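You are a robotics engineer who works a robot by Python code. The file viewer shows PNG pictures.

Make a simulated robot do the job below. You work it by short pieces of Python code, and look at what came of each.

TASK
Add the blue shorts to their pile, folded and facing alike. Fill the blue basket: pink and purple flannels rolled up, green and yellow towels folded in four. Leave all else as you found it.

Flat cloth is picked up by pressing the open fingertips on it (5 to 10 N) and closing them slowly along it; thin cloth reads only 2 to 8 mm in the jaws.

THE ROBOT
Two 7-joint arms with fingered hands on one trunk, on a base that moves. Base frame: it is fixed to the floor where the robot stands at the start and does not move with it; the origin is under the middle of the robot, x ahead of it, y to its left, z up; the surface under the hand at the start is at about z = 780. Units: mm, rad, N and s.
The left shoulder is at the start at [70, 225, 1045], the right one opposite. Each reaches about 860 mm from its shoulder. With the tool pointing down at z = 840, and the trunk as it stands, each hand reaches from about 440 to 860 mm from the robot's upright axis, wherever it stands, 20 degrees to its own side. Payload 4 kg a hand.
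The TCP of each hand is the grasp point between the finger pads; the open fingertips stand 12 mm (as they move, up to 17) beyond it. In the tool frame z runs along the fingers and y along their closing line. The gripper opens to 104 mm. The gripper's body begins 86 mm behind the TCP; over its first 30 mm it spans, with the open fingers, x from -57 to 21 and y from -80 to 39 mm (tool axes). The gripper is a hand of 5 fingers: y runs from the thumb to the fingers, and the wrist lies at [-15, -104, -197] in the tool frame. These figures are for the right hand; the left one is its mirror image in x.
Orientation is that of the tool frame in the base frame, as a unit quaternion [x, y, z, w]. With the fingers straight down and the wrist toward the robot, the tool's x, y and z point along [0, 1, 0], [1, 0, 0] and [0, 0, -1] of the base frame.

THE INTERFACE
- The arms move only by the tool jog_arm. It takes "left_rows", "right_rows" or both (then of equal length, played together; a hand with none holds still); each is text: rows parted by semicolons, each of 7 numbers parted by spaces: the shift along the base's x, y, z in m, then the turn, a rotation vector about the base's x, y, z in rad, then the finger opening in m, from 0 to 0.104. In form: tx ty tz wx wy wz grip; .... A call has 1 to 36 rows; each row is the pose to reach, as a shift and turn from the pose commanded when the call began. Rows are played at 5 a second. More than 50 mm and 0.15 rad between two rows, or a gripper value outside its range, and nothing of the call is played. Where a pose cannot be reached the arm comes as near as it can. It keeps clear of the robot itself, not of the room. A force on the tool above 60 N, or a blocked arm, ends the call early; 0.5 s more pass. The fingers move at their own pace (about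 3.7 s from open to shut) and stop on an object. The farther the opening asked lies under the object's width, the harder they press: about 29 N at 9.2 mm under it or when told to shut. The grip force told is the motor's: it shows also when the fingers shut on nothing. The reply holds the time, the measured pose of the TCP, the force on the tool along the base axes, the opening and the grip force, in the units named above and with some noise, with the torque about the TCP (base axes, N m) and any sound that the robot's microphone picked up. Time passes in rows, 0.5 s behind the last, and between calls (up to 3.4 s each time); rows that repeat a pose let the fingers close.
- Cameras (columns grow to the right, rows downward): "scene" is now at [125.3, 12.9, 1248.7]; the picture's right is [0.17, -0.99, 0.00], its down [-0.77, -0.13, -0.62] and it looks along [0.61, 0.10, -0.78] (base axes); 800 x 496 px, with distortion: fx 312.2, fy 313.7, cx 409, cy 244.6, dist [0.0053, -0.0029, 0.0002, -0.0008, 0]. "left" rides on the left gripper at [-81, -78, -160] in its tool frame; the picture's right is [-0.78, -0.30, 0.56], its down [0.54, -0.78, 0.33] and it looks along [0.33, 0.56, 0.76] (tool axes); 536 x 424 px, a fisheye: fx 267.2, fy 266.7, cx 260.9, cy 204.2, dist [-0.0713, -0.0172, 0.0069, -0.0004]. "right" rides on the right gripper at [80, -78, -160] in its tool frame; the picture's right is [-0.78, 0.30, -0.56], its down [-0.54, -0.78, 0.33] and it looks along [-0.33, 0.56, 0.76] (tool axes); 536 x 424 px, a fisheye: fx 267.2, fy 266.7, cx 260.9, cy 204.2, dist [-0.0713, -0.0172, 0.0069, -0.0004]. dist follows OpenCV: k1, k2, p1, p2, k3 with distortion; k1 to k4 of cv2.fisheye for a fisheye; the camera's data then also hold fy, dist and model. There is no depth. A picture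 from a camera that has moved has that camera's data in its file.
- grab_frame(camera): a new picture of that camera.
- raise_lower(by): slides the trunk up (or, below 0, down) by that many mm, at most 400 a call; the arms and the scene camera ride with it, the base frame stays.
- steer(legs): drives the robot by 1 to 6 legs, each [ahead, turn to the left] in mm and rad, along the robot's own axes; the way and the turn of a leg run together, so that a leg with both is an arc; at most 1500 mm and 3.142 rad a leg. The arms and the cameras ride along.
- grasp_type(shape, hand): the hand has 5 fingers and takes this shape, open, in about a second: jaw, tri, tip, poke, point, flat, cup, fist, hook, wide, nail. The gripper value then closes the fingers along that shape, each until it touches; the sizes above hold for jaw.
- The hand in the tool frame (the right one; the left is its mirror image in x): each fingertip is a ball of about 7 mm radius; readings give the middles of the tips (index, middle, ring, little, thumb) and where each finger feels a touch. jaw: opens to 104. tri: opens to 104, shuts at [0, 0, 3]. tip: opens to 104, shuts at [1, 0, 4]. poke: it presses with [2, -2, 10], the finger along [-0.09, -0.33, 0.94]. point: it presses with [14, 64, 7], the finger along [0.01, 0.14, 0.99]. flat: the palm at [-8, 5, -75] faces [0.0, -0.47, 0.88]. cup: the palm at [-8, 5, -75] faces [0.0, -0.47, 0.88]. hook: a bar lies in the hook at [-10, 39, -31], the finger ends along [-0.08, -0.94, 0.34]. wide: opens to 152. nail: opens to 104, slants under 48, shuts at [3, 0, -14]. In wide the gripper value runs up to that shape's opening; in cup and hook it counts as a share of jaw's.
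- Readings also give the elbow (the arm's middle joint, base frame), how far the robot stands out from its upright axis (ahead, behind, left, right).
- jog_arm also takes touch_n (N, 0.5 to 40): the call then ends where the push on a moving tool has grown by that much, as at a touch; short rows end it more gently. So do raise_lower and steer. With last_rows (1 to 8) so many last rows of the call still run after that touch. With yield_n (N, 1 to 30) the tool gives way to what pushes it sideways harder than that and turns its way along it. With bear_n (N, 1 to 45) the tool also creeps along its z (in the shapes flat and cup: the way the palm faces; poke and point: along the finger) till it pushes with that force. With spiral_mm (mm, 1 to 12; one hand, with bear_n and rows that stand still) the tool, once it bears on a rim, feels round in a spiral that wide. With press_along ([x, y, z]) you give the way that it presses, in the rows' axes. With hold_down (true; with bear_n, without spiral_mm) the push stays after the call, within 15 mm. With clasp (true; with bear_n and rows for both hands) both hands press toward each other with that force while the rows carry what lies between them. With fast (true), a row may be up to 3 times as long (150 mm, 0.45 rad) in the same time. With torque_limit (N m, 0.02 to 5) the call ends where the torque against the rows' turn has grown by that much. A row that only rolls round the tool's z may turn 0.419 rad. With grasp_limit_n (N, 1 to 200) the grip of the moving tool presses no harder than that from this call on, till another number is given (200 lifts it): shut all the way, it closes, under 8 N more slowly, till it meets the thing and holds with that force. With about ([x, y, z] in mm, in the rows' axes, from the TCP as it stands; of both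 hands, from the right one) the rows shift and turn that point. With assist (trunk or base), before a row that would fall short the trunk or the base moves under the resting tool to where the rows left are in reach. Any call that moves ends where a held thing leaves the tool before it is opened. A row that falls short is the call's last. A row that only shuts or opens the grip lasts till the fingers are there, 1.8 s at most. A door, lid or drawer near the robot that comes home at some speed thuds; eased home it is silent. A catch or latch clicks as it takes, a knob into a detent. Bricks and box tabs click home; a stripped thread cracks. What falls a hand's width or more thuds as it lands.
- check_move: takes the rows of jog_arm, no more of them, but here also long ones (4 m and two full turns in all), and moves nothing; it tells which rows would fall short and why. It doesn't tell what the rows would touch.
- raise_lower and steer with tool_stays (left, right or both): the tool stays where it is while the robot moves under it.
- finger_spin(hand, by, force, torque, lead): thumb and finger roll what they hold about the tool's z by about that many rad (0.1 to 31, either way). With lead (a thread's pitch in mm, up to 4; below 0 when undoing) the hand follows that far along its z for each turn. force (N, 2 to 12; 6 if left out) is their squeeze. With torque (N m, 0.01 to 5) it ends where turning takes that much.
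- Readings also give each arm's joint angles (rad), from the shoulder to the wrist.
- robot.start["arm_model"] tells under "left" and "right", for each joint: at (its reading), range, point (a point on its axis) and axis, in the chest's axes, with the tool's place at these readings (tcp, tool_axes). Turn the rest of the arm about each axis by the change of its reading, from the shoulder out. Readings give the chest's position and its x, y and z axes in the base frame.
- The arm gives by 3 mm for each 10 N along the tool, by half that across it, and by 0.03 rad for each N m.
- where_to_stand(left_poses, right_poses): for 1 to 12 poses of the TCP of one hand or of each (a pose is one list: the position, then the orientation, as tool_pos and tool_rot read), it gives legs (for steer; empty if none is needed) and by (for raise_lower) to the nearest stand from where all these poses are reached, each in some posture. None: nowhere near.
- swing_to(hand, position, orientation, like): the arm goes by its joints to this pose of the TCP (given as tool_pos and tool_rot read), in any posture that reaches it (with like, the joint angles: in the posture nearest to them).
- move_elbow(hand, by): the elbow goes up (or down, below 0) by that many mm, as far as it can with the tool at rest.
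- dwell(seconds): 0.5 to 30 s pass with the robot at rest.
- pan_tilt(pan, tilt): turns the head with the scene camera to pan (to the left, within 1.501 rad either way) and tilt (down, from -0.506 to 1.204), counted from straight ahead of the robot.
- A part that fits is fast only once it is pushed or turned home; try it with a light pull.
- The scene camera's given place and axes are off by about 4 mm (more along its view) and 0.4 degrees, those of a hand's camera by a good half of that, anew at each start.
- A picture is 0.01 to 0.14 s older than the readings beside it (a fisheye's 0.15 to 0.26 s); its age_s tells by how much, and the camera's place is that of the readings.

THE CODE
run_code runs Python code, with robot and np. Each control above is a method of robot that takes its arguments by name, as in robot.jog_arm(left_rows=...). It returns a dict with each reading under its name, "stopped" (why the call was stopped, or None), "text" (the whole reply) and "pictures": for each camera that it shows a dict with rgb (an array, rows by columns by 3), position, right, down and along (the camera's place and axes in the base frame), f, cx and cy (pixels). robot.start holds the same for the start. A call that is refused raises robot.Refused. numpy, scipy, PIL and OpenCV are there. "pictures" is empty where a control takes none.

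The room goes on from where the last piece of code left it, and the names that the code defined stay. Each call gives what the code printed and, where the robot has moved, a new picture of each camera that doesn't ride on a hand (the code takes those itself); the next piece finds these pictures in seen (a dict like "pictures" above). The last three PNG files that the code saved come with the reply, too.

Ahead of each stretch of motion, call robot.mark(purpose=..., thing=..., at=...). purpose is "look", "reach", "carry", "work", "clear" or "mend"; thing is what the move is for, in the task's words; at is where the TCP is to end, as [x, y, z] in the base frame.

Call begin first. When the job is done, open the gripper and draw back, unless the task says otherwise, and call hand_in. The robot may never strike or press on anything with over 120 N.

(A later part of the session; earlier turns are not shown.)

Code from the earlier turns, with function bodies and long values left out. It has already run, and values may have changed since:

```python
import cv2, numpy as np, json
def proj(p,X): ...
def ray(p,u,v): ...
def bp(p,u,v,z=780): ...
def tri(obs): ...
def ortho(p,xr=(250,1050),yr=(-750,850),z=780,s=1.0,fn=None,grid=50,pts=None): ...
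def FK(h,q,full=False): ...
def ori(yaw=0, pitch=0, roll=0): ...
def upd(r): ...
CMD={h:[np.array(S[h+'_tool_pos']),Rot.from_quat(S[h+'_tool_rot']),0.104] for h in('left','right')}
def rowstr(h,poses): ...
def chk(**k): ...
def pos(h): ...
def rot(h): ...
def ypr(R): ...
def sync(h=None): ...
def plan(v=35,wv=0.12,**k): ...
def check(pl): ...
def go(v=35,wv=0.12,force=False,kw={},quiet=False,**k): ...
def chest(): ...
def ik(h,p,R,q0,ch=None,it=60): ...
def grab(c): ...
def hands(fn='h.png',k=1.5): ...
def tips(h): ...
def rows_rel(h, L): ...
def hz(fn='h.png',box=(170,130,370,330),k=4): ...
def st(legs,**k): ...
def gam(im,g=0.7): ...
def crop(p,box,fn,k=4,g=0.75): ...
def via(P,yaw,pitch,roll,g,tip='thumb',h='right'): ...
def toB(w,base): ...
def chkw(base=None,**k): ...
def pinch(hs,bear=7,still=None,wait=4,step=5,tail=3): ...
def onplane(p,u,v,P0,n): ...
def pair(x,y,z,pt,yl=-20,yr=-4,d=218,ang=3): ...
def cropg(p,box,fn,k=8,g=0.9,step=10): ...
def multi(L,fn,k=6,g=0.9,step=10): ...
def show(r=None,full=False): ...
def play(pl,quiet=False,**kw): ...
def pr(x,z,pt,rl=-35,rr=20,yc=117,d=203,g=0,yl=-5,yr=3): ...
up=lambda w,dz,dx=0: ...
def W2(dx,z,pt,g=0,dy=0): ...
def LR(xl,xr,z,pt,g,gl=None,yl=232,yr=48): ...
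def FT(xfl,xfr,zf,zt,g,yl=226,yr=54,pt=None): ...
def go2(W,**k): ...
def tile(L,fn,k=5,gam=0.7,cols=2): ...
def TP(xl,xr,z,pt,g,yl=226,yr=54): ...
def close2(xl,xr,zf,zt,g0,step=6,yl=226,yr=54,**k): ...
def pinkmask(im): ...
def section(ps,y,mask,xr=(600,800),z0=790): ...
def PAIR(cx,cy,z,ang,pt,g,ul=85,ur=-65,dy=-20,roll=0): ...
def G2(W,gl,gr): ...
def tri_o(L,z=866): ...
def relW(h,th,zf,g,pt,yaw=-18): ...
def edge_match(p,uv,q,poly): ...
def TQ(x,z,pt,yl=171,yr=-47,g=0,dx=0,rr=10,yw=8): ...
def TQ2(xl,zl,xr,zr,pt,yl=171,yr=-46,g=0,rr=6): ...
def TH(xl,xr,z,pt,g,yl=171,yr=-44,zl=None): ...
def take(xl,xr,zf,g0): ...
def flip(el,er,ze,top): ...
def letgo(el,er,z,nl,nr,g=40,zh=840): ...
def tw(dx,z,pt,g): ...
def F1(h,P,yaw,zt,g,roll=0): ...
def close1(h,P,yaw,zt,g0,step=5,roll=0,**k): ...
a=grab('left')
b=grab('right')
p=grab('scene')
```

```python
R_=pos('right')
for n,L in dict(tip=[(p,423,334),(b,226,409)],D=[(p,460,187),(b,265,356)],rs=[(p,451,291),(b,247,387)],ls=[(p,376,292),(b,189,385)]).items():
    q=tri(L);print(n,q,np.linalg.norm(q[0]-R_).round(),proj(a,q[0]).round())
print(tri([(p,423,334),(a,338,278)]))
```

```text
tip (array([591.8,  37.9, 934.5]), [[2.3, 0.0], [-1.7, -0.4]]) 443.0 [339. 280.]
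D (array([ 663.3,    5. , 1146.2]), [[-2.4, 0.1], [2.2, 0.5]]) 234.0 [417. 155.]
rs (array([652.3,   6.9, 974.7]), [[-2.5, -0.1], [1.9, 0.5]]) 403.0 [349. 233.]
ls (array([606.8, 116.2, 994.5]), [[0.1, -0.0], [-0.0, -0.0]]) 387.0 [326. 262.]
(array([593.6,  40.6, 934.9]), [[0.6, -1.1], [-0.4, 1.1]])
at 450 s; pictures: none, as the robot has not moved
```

```python
robot.mark(purpose='reach',thing='green towel first corner',at=[715,215,1000])
r=go(v=28,wv=0.1,left=[(715,215,1000,-22,0,-78,42)])
a,b=hands('/tmp/h.png');p=grab('scene')
```

```text
left [715.6, 214.6, 999.6] ypr [-22.0, 0.0, -78.0] w 40.0 gf 0.0 F [0.8, 1.1, 1.5] elb [383.0, 453.0, 990.0] q [1.31, 0.78, -1.1, 1.01, 2.61, -1.21, 0.08]
right [640.7, 49.7, 1374.5] ypr [-0.0, 22.0, 32.0] w 0.0 gf 29.1 F [0.1, -0.5, -1.4] elb [421.0, -276.0, 1262.0] q [2.27, 0.24, -1.11, 1.15, 1.33, -1.43, 1.17]
t 451.4 base [93.6, -4.7, 0.051] chest z 1046.5
at 452 s; pictures: scene, h.png
```

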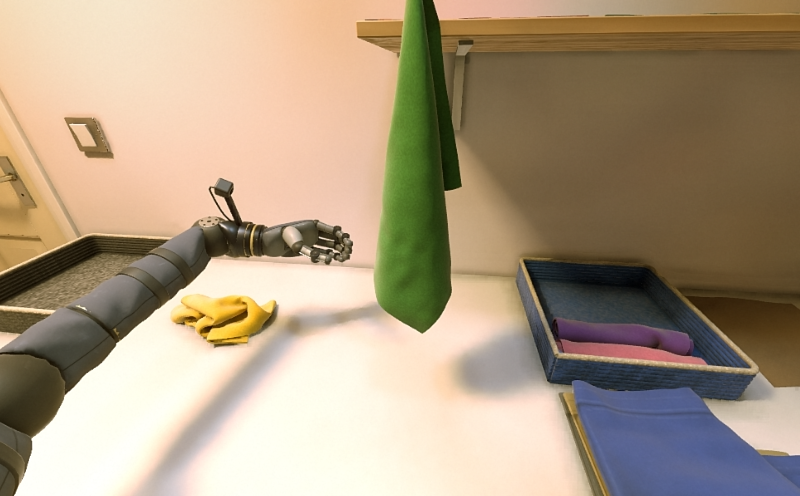

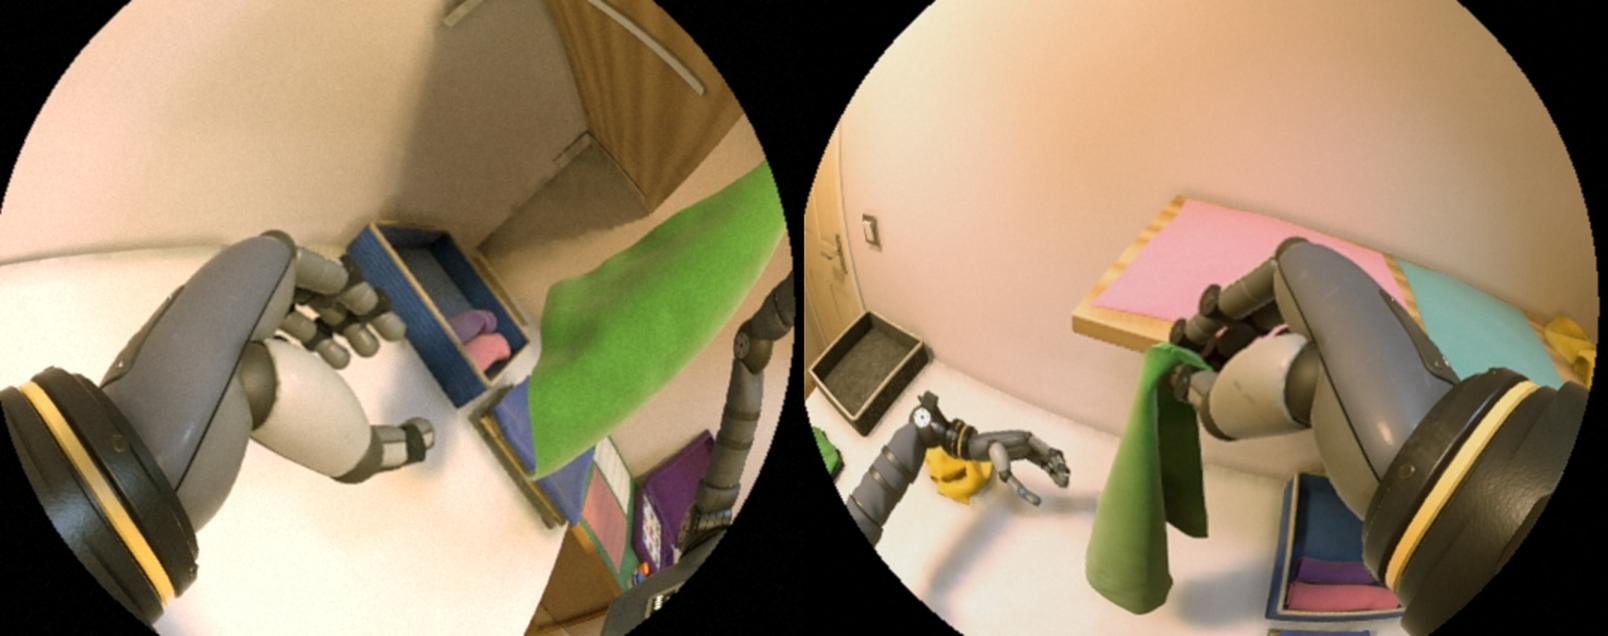

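```python
a=grab('left')
multi([(a,(330,120,500,330))],'/tmp/m2.png',6,0.8)
print(a['position'])
for uv in [(365,193),(360,235),(352,262),(358,317)]:
    print(uv,[onplane(a,*uv,[0,y,0],[0,1,0]).round(0) for y in (110,70,30)])
```

```text
[ 694.2  373.6 1110.6]
(365, 193) [array([ 714.,  110., 1064.]), array([ 717.,   70., 1057.]), array([ 720.,   30., 1050.])]
(360, 235) [array([ 683.,  110., 1034.]), array([ 681.,   70., 1023.]), array([ 680.,   30., 1011.])]
(352, 262) [array([ 664.,  110., 1010.]), array([659.,  70., 995.]), array([655.,  30., 980.])]
(358, 317) [array([604., 110., 981.]), array([590.,  70., 961.]), array([576.,  30., 942.])]
at 455 s; pictures: m2.png
```

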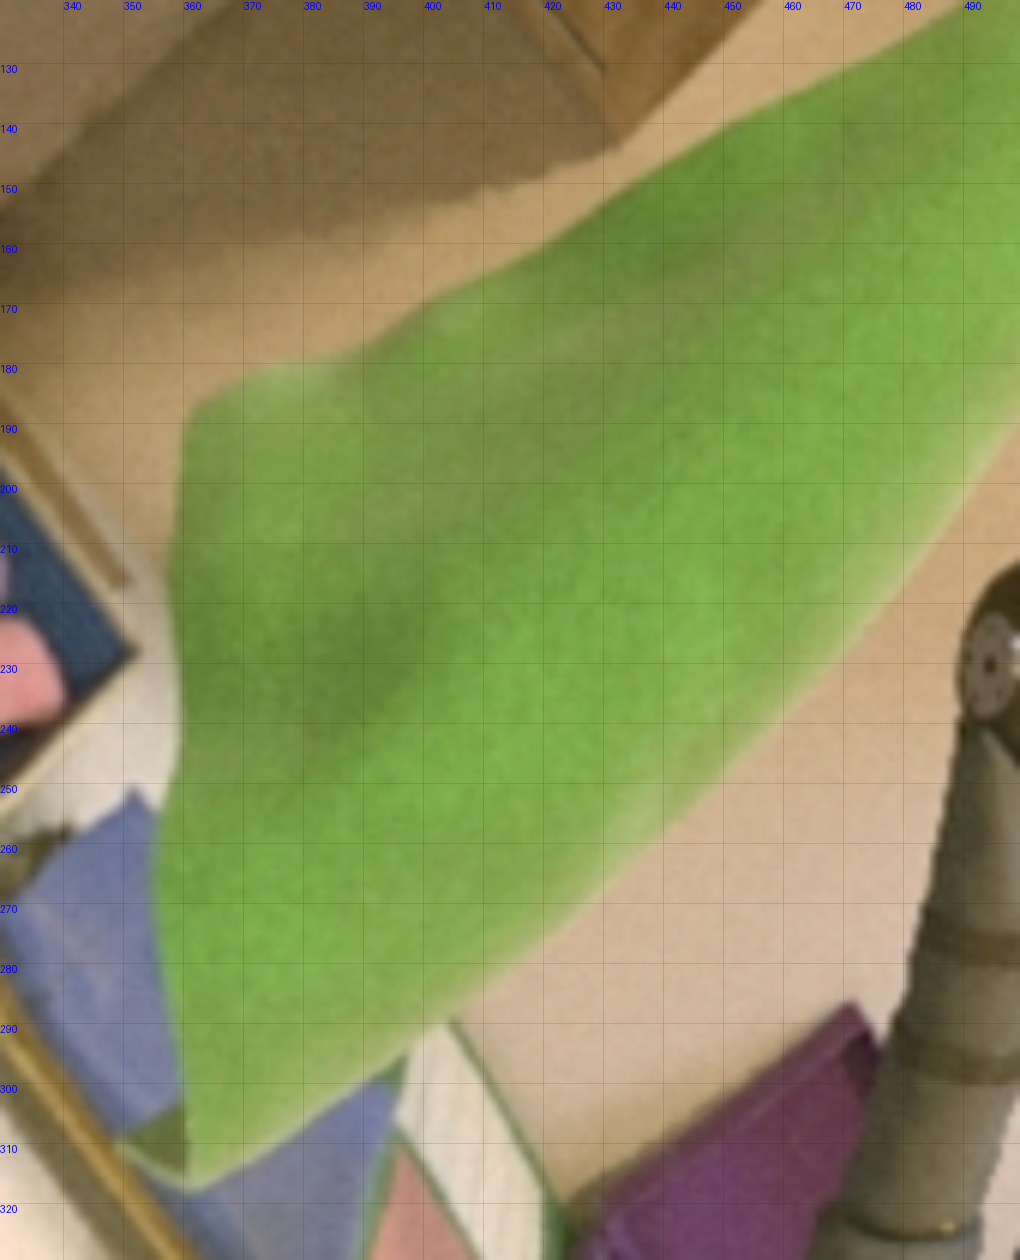

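```python
robot.mark(purpose='mend',thing='green towel bottom corner',at=[598,42,957])
r=go(v=[32,25],wv=0.12,left=[(635,195,965,-14,0,-84,44),(602,125,957,-8,0,-88,44)])
a=grab('left');b=grab('right');p=grab('scene')
multi([(p,(360,260,480,350)),(b,(180,350,270,424)),(a,(260,190,380,300))],'/tmp/m.png',5,0.6)
```

```text
left [601.6, 125.1, 956.4] ypr [-8.0, -0.0, -88.0] w 42.5 gf 0.1 F [-0.5, 1.8, 1.3] elb [268.0, 504.0, 919.0] q [0.71, 1.03, -0.79, 1.91, 2.42, -0.46, 0.33]
right [640.0, 49.9, 1374.8] ypr [-0.0, 22.0, 32.0] w 0.0 gf 29.1 F [0.7, -0.1, -1.9] elb [421.0, -276.0, 1263.0] q [2.27, 0.24, -1.11, 1.16, 1.33, -1.43, 1.17]
t 457.2 base [93.6, -4.7, 0.051] chest z 1047.1
at 458 s; pictures: scene, m.png
```

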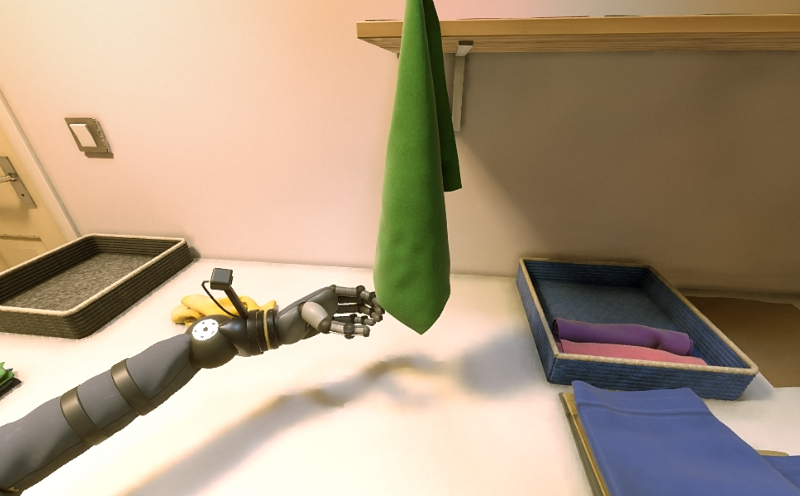

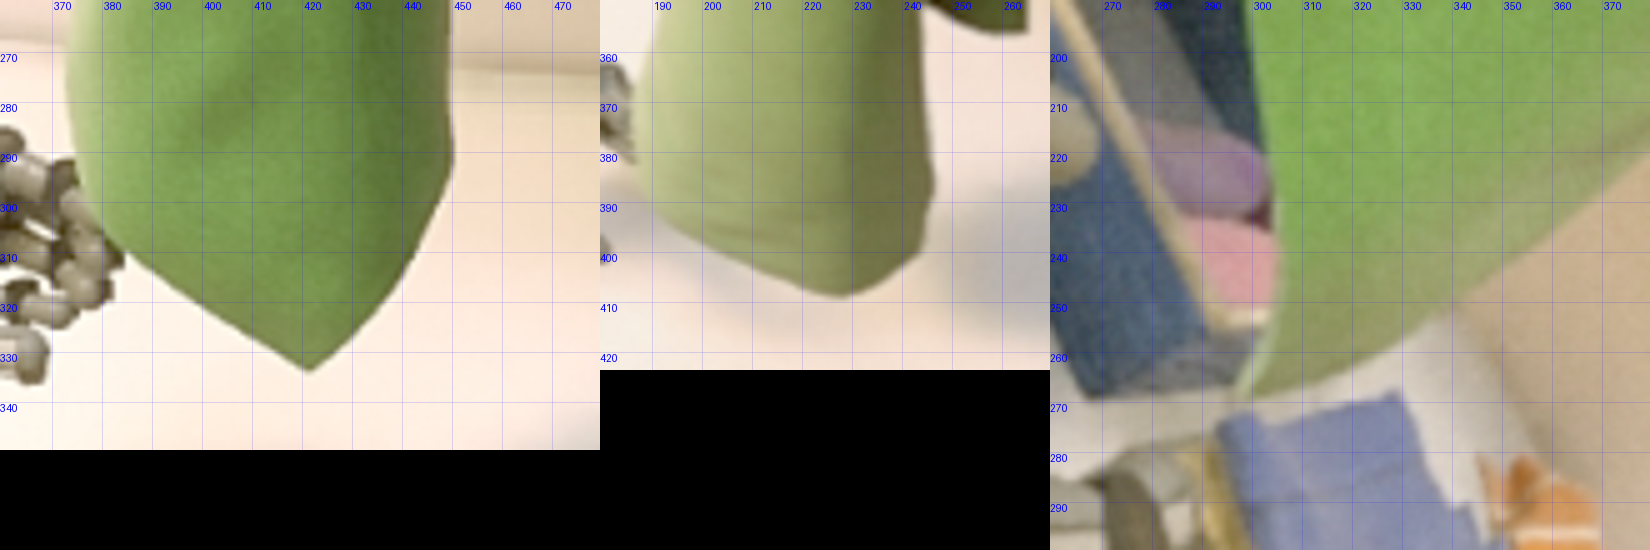

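```python
T=tri([(p,421.5,334),(a,297.5,268.5),(b,226,409)]);print(T)
t=T[0]; w=(t[0]-2,t[1]+3,t[2]+22,-5,0,-88,42); print(np.round(w))
robot.mark(purpose='mend',thing='green towel bottom corner',at=[float(v) for v in w[:3]])
r=go(v=16,left=[w])
a=grab('left');p=grab('scene');tile([(a,(190,160,370,330)),(p,(330,240,480,370))],'/tmp/m.png',k=4,gam=0.6)
```

```text
(array([593.4,  39. , 935.6]), [[3.1, -1.2], [-0.1, 3.3], [-1.9, -1.1]])
[591.  42. 958.  -5.   0. -88.  42.]
left [591.8, 41.7, 957.8] ypr [-5.0, 0.0, -88.0] w 41.9 gf 0.0 F [-1.1, 2.3, 2.4] elb [316.0, 495.0, 955.0] q [1.06, 0.98, -1.29, 2.06, 2.14, -0.03, 0.68]
right [640.0, 49.5, 1374.8] ypr [-0.0, 22.0, 32.0] w 0.0 gf 28.7 F [1.0, -1.0, -1.2] elb [421.0, -276.0, 1263.0] q [2.27, 0.24, -1.11, 1.16, 1.33, -1.43, 1.17]
t 459.3 base [93.6, -4.7, 0.051] chest z 1047.1
at 459 s; pictures: scene, m.png
```

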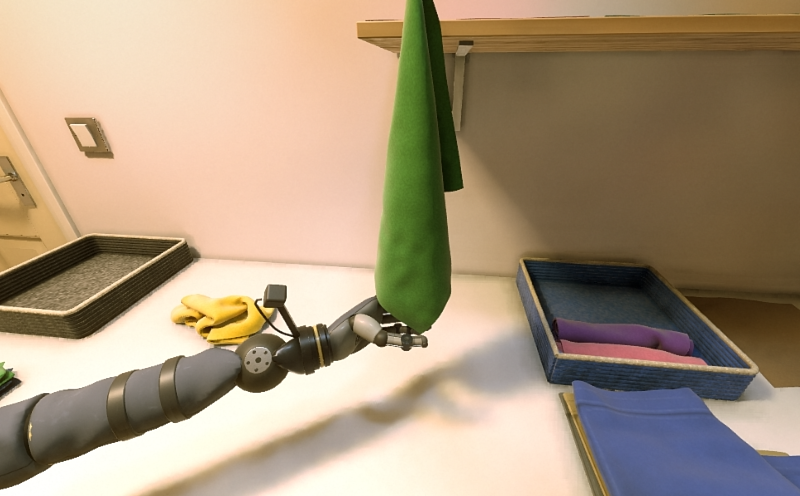

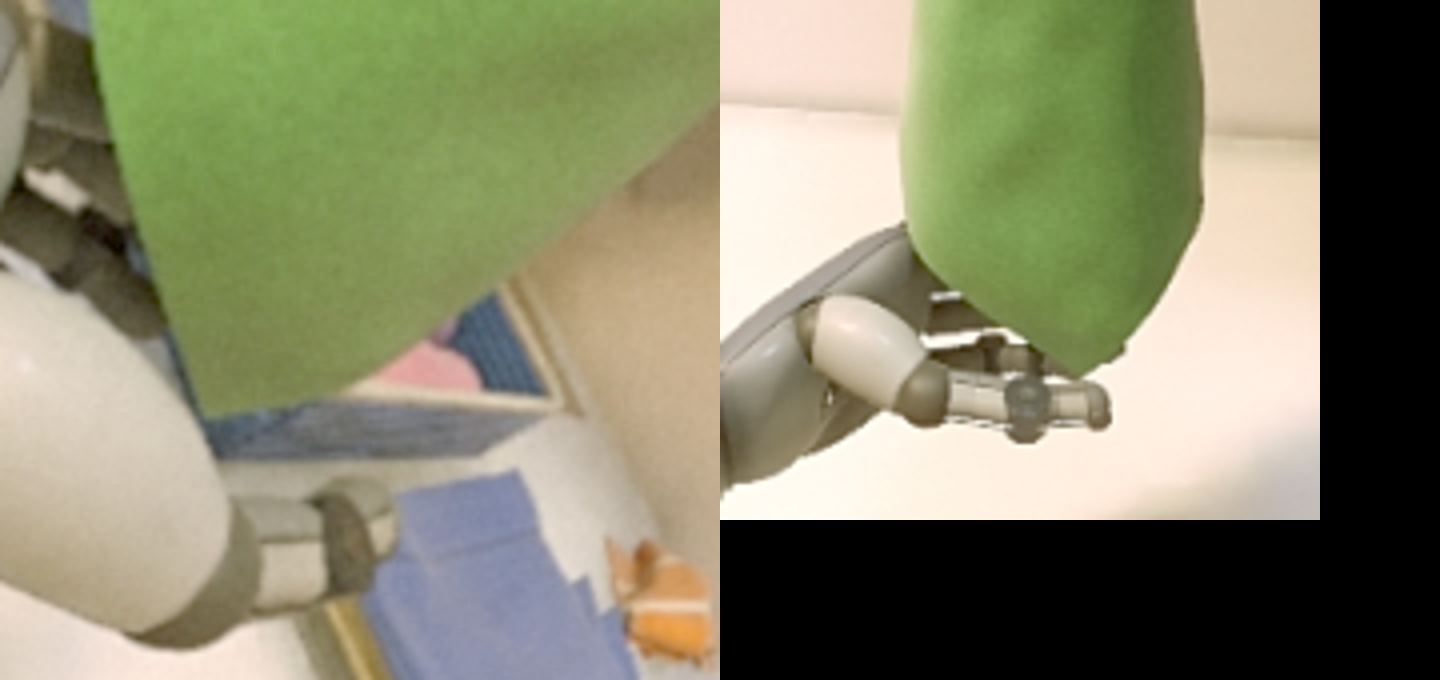

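```python
r=play({'left':rows_rel('left',[(1,0,0,31),(2,0,0,20),(3,0,0,9),(4,0,0,0),(4,0,0,0),(4,0,0,0),(4,0,0,0)])})
if r['left_finger_force']>20 and not r['stopped']:
    robot.mark(purpose='mend',thing='green towel',at=[600,325,1070])
    L=[];R=[]
    for t in (0.33,0.66,1.0):
        an=np.radians(90*t); c=np.array([618-18*t,46+79*t,1166-96*t]); hl=208-8*t
        d=np.array([-22*(1-t)-35*np.sin(np.pi*t),np.sin(an)*hl*(1-0.02*np.sin(np.pi*t)),-np.cos(an)*hl*(1-0.02*np.sin(np.pi*t))])
        L.append((*(c+d),-5,5*t,-88+70*t,0)); R.append((*(c-d),0,22-12*t,32+13*t,0))
    r=go(v=38,wv=0.12,left=L,right=R)
    r=upd(robot.pan_tilt(pan=0.1,tilt=0.8))
    a,b=hands('/tmp/h.png');p=grab('scene')
```

```text
left [595.4, 41.7, 957.7] ypr [-5.0, 0.0, -88.0] w 0.0 gf 22.8 F [-0.4, 3.3, 0.4] elb [318.0, 493.0, 954.0] q [1.06, 0.98, -1.28, 2.04, 2.14, -0.04, 0.67]
right [640.1, 49.8, 1374.8] ypr [-0.0, 22.0, 32.0] w 0.0 gf 29.2 F [0.0, -0.6, -1.3] elb [421.0, -276.0, 1263.0] q [2.27, 0.24, -1.11, 1.16, 1.33, -1.43, 1.17]
t 462.0 base [93.6, -4.7, 0.051] chest z 1047.1
left [600.5, 324.7, 1070.0] ypr [-5.0, 5.0, -18.0] w 0.0 gf 29.3 F [-0.7, 1.8, -0.3] elb [260.0, 534.0, 1072.0] q [1.69, 1.24, -1.09, 1.8, 1.67, -1.36, 0.56]
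right [600.2, -77.0, 1073.5] ypr [-0.0, 10.0, 45.0] w 0.0 gf 28.7 F [-0.2, -0.7, -0.6] elb [372.0, -493.0, 1056.0] q [1.56, 1.03, -1.07, 2.2, 1.26, -1.03, 1.54]
t 465.5 base [93.6, -4.7, 0.051] chest z 1048.0
at 467 s; pictures: scene, h.png
```

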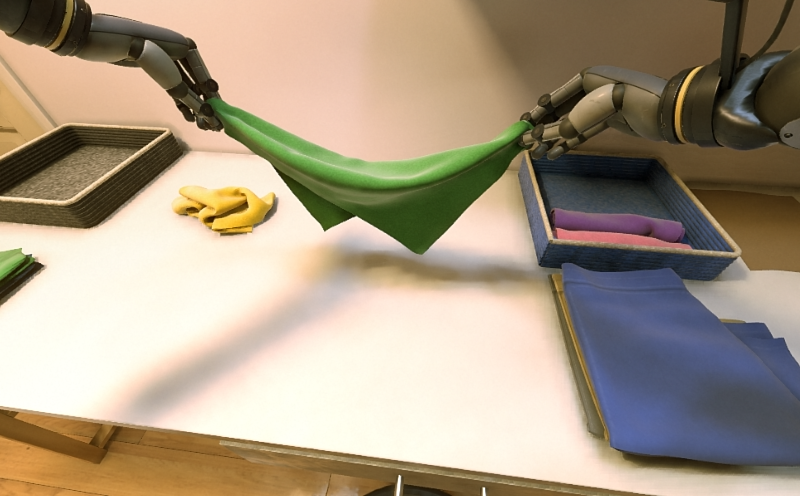

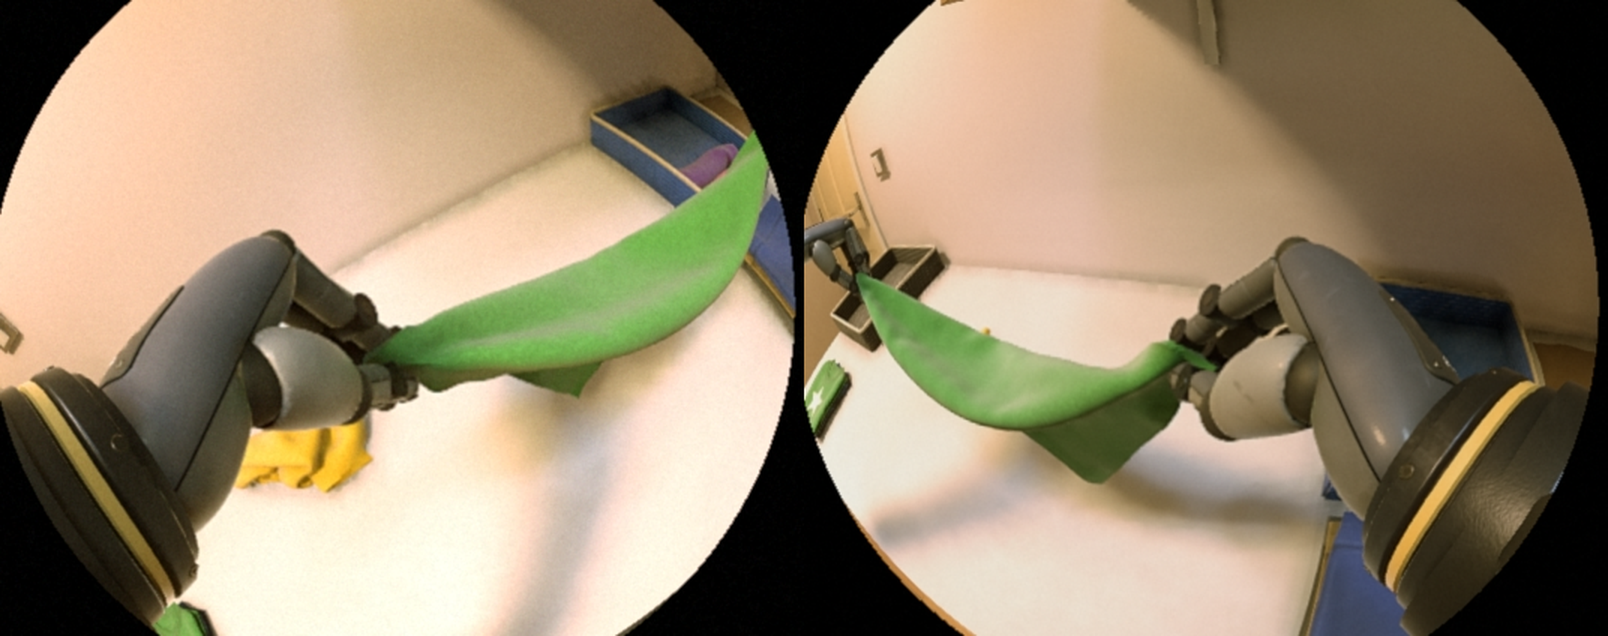

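```python
a=grab('left');b=grab('right');p=grab('scene')
multi([(p,(200,80,540,270))],'/tmp/m.png',4,0.6,20);multi([(a,(250,200,420,290)),(b,(130,230,260,335))],'/tmp/m2.png',5,0.6)
```

```text
at 467 s; pictures: m.png, m2.png
```

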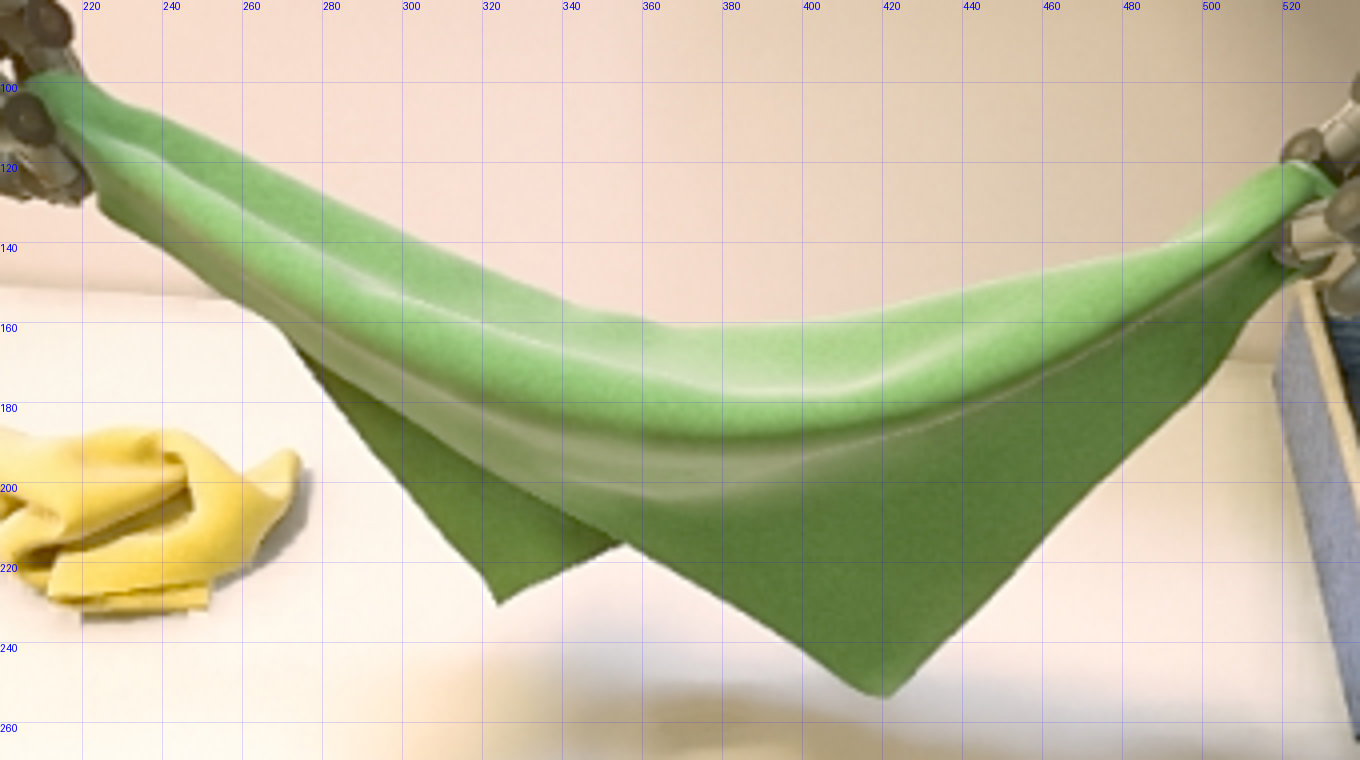

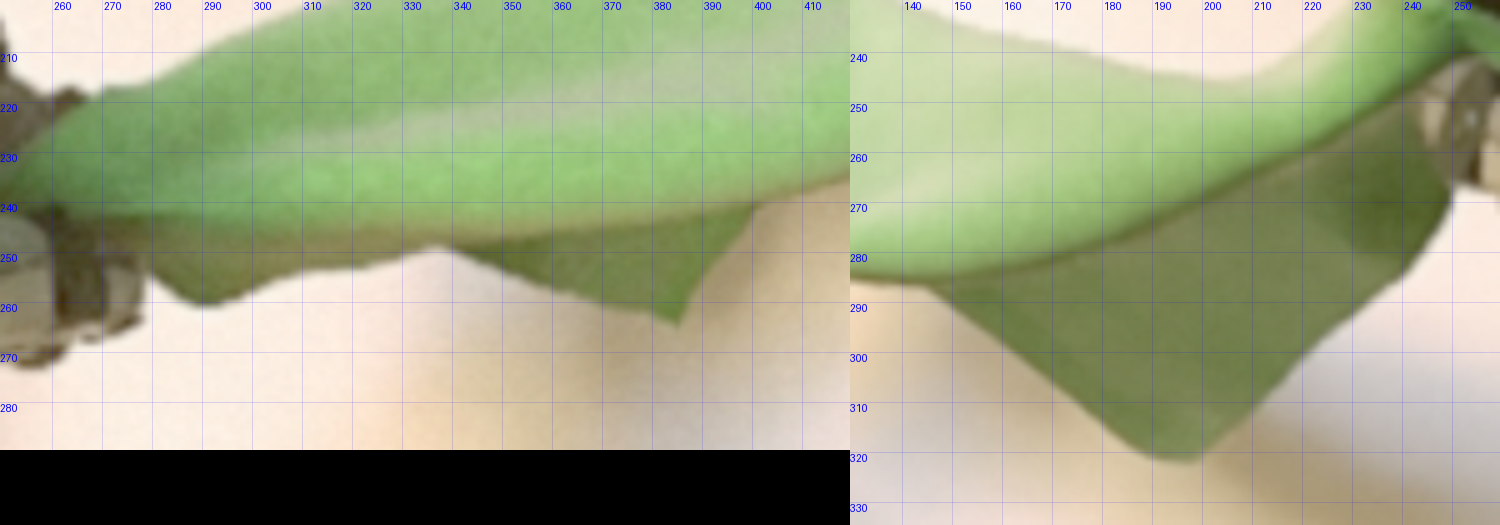

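```python
p=grab('scene'); a,b=hands('h.png')
from PIL import Image
Image.fromarray(p['rgb']).resize((1600,992),Image.LANCZOS).save('s.png')
print(pos('left'),pos('right'),CMD)
```

```text
[ 600.5  324.7 1070. ] [ 600.3  -77.1 1072.9] {'left': [array([ 600.5,  324.7, 1070. ]), Rotation.from_matrix(array([[ 0.1116467 ,  0.99221446,  0.05518581],
                            [ 0.94597127, -0.08910315, -0.31176751],
                            [-0.30442301,  0.087012  , -0.94855445]])), 0.0], 'right': [array([ 600.2,  -77. , 1073.5]), Rotation.from_matrix(array([[-0.12319026,  0.98418303,  0.12731037],
                            [ 0.70497967, -0.00349965,  0.70921888],
                            [ 0.69844672,  0.17712008, -0.6933979 ]])), 0.0]}
at 467 s; pictures: h.png, s.png
```

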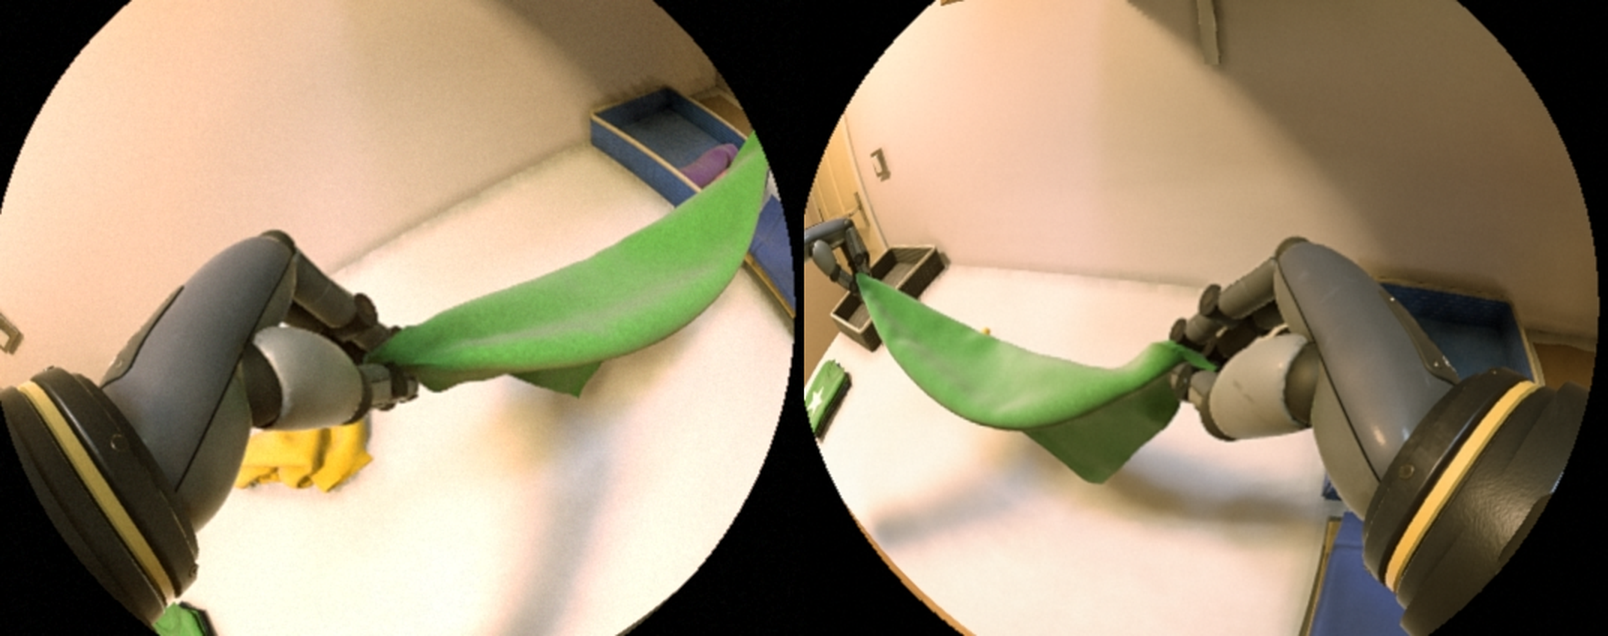

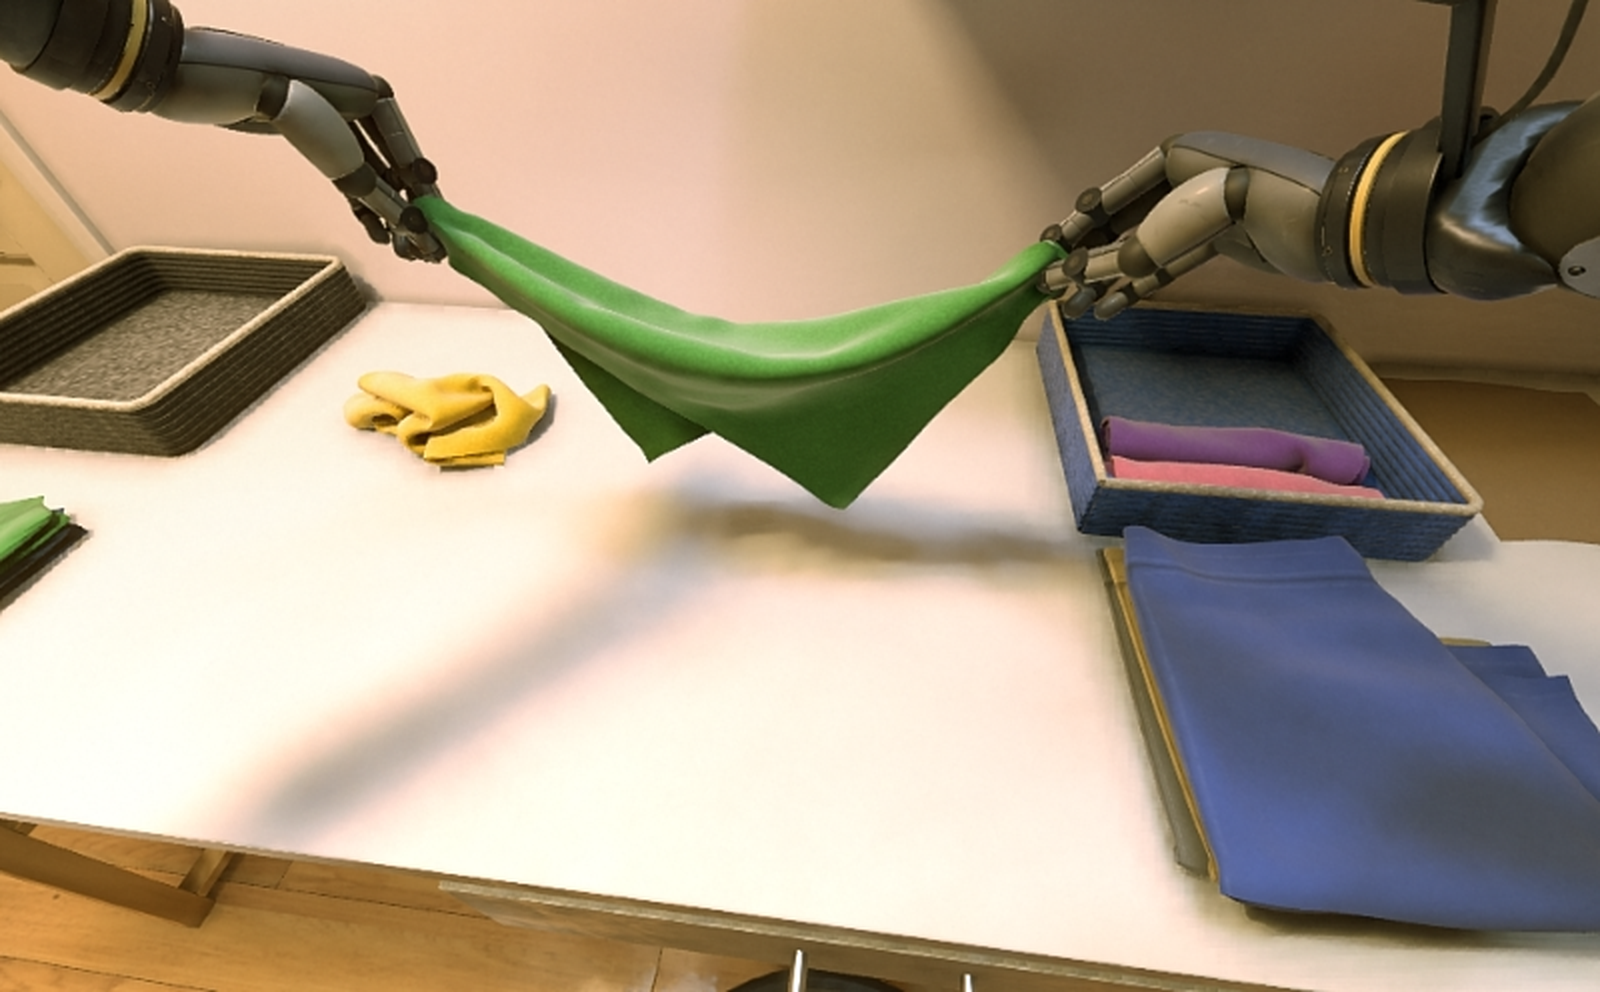

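```python
print('A',tri([(p,325,231),(a,386,264.5)]))
print('D',tri([(p,421,254),(b,196,321)]))
W=[((585,332,1020,-5,5,-18,0),(585,-70,1022,0,10,42,0)),
   ((610,338,985,-5,8,-18,0),(610,-64,987,0,10,40,0)),
   ((700,345,900,-5,15,-16,0),(700,-57,902,0,15,35,0)),
   ((810,345,812,-5,28,-14,0),(810,-57,815,0,28,30,0))]
print(chkw(left=[w[0] for w in W],right=[w[1] for w in W]))
```

```text
A (array([588.9, 206.1, 893.6]), [[0.9, -0.8], [-0.3, 1.5]])
D (array([591.5,  44.2, 860.7]), [[-1.3, -1.5], [1.3, 1.8]])
every row is in reach
at 467 s; pictures: scene
```

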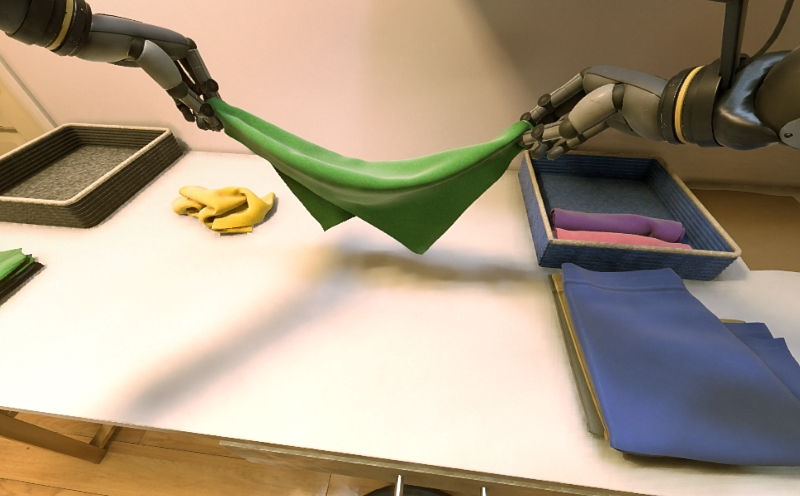

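```python
robot.mark(purpose='work',thing='green towel',at=[780,-57,815])
W=[((592,330,1022,-5,5,-18,0),(592,-72,1024,0,10,43,0)),
   ((615,336,980,-5,8,-18,0),(615,-66,982,0,10,40,0)),
   ((700,343,893,-5,15,-16,0),(700,-59,895,0,15,35,0)),
   ((785,345,815,-5,24,-14,0),(785,-57,817,0,24,30,0))]
r=go2(W,v=28)
p=grab('scene'); a,b=hands('h.png')
Image.fromarray(p['rgb']).resize((1600,992),Image.LANCZOS).save('s.png')
```

```text
left [784.2, 345.1, 815.9] ypr [-5.0, 24.0, -14.0] w 0.0 gf 28.8 F [-1.5, 0.9, -0.2] elb [320.0, 499.0, 980.0] q [1.2, 1.01, -1.32, 1.39, 1.37, -0.38, 0.27]
right [784.5, -56.8, 816.6] ypr [0.0, 24.0, 30.0] w 0.0 gf 29.5 F [0.5, -1.1, -2.1] elb [427.0, -409.0, 935.0] q [1.12, 0.69, -1.31, 1.63, 0.36, -0.62, 1.49]
t 469.7 base [93.6, -4.7, 0.051] chest z 1046.5
at 470 s; pictures: scene, h.png, s.png
```

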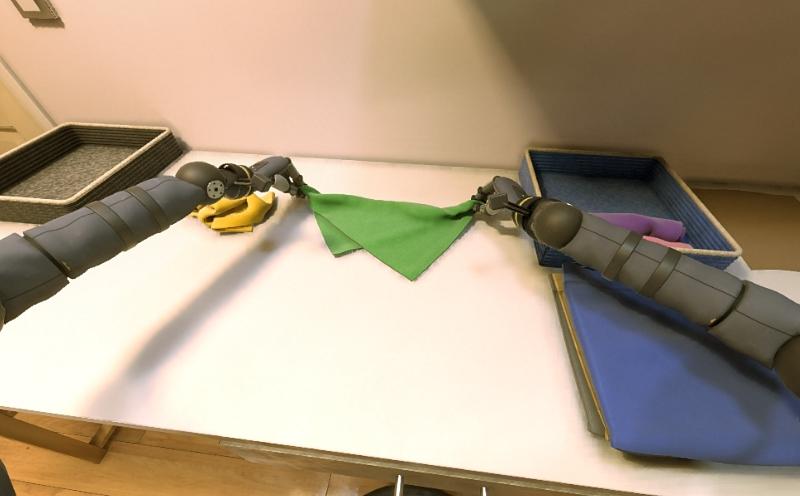

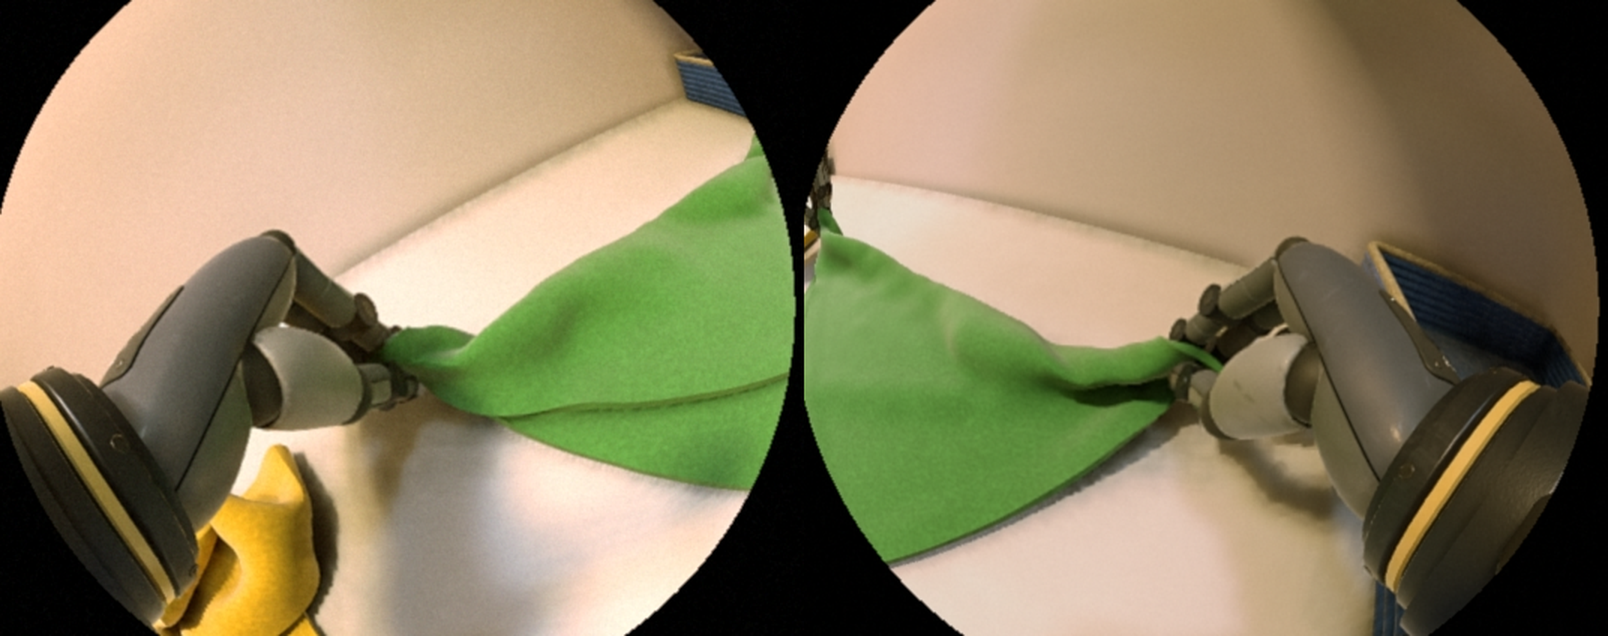

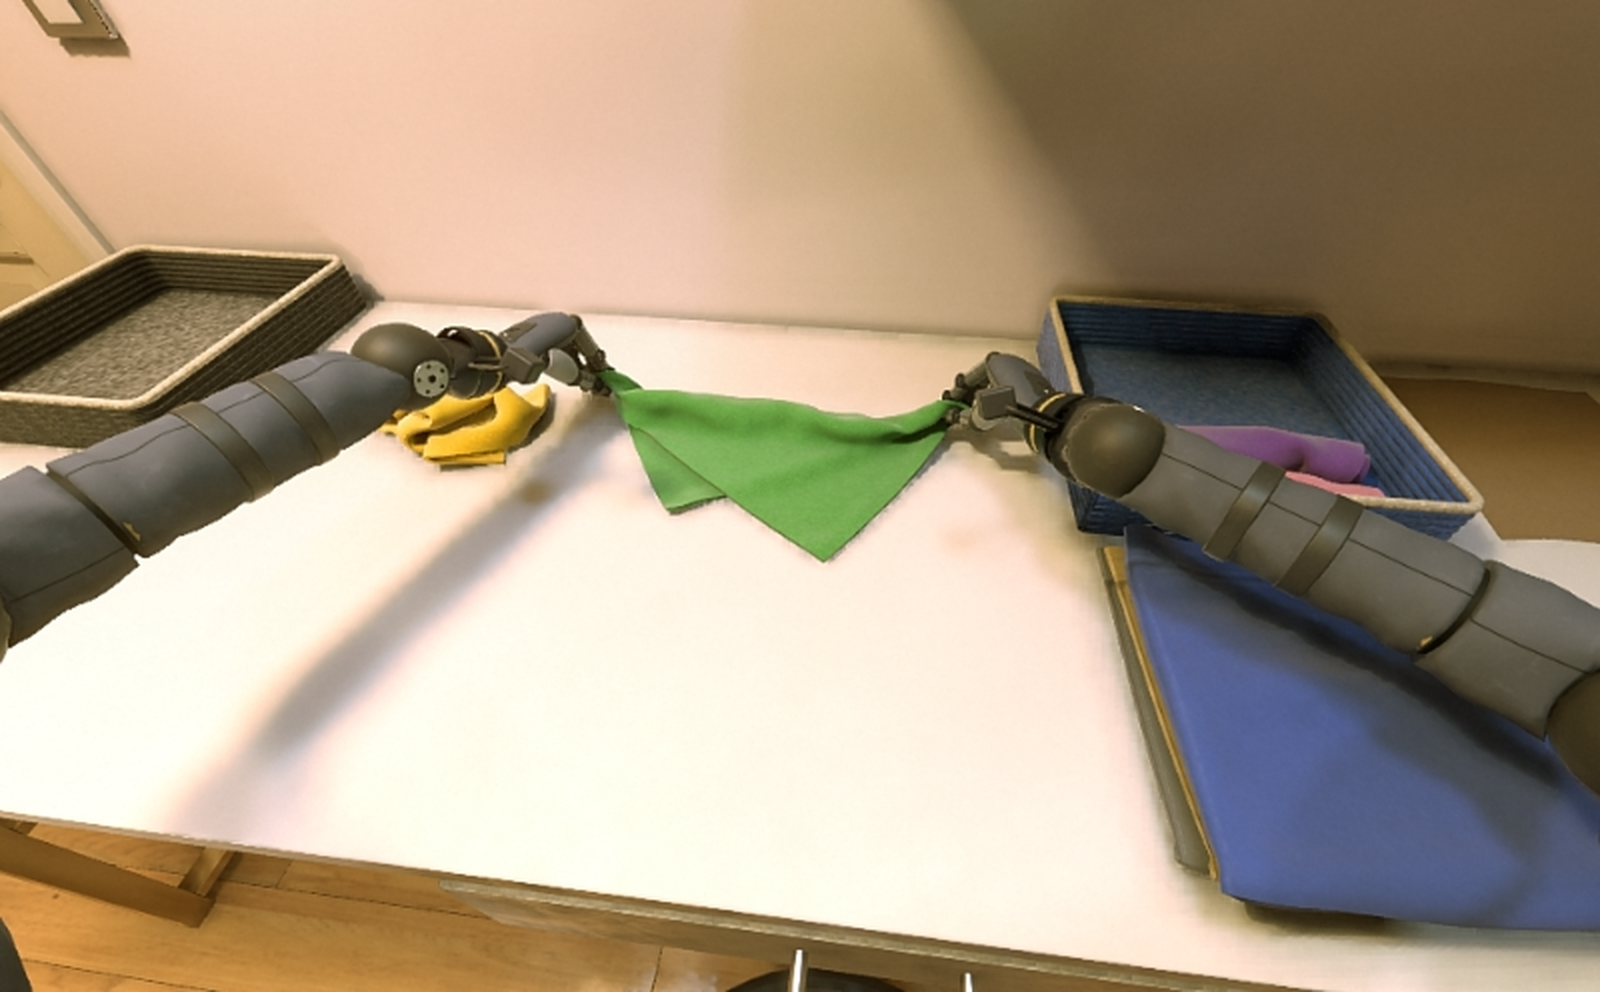

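```python
ortho(p,(480,860),(-120,420),784,2.6,'o.png')
for n,uv in dict(A=(335,256.5),D=(412.5,280.5),X=(362,248),Y=(315,213)).items(): print(n,bp(p,*uv,784))
```

```text
A [623.95582003 220.44480126 784.        ]
D [586.65010078  55.51921105 784.        ]
X [655.22058546 171.9662548  784.        ]
Y [748.63515708 309.04554644 784.        ]
at 470 s; pictures: o.png
```

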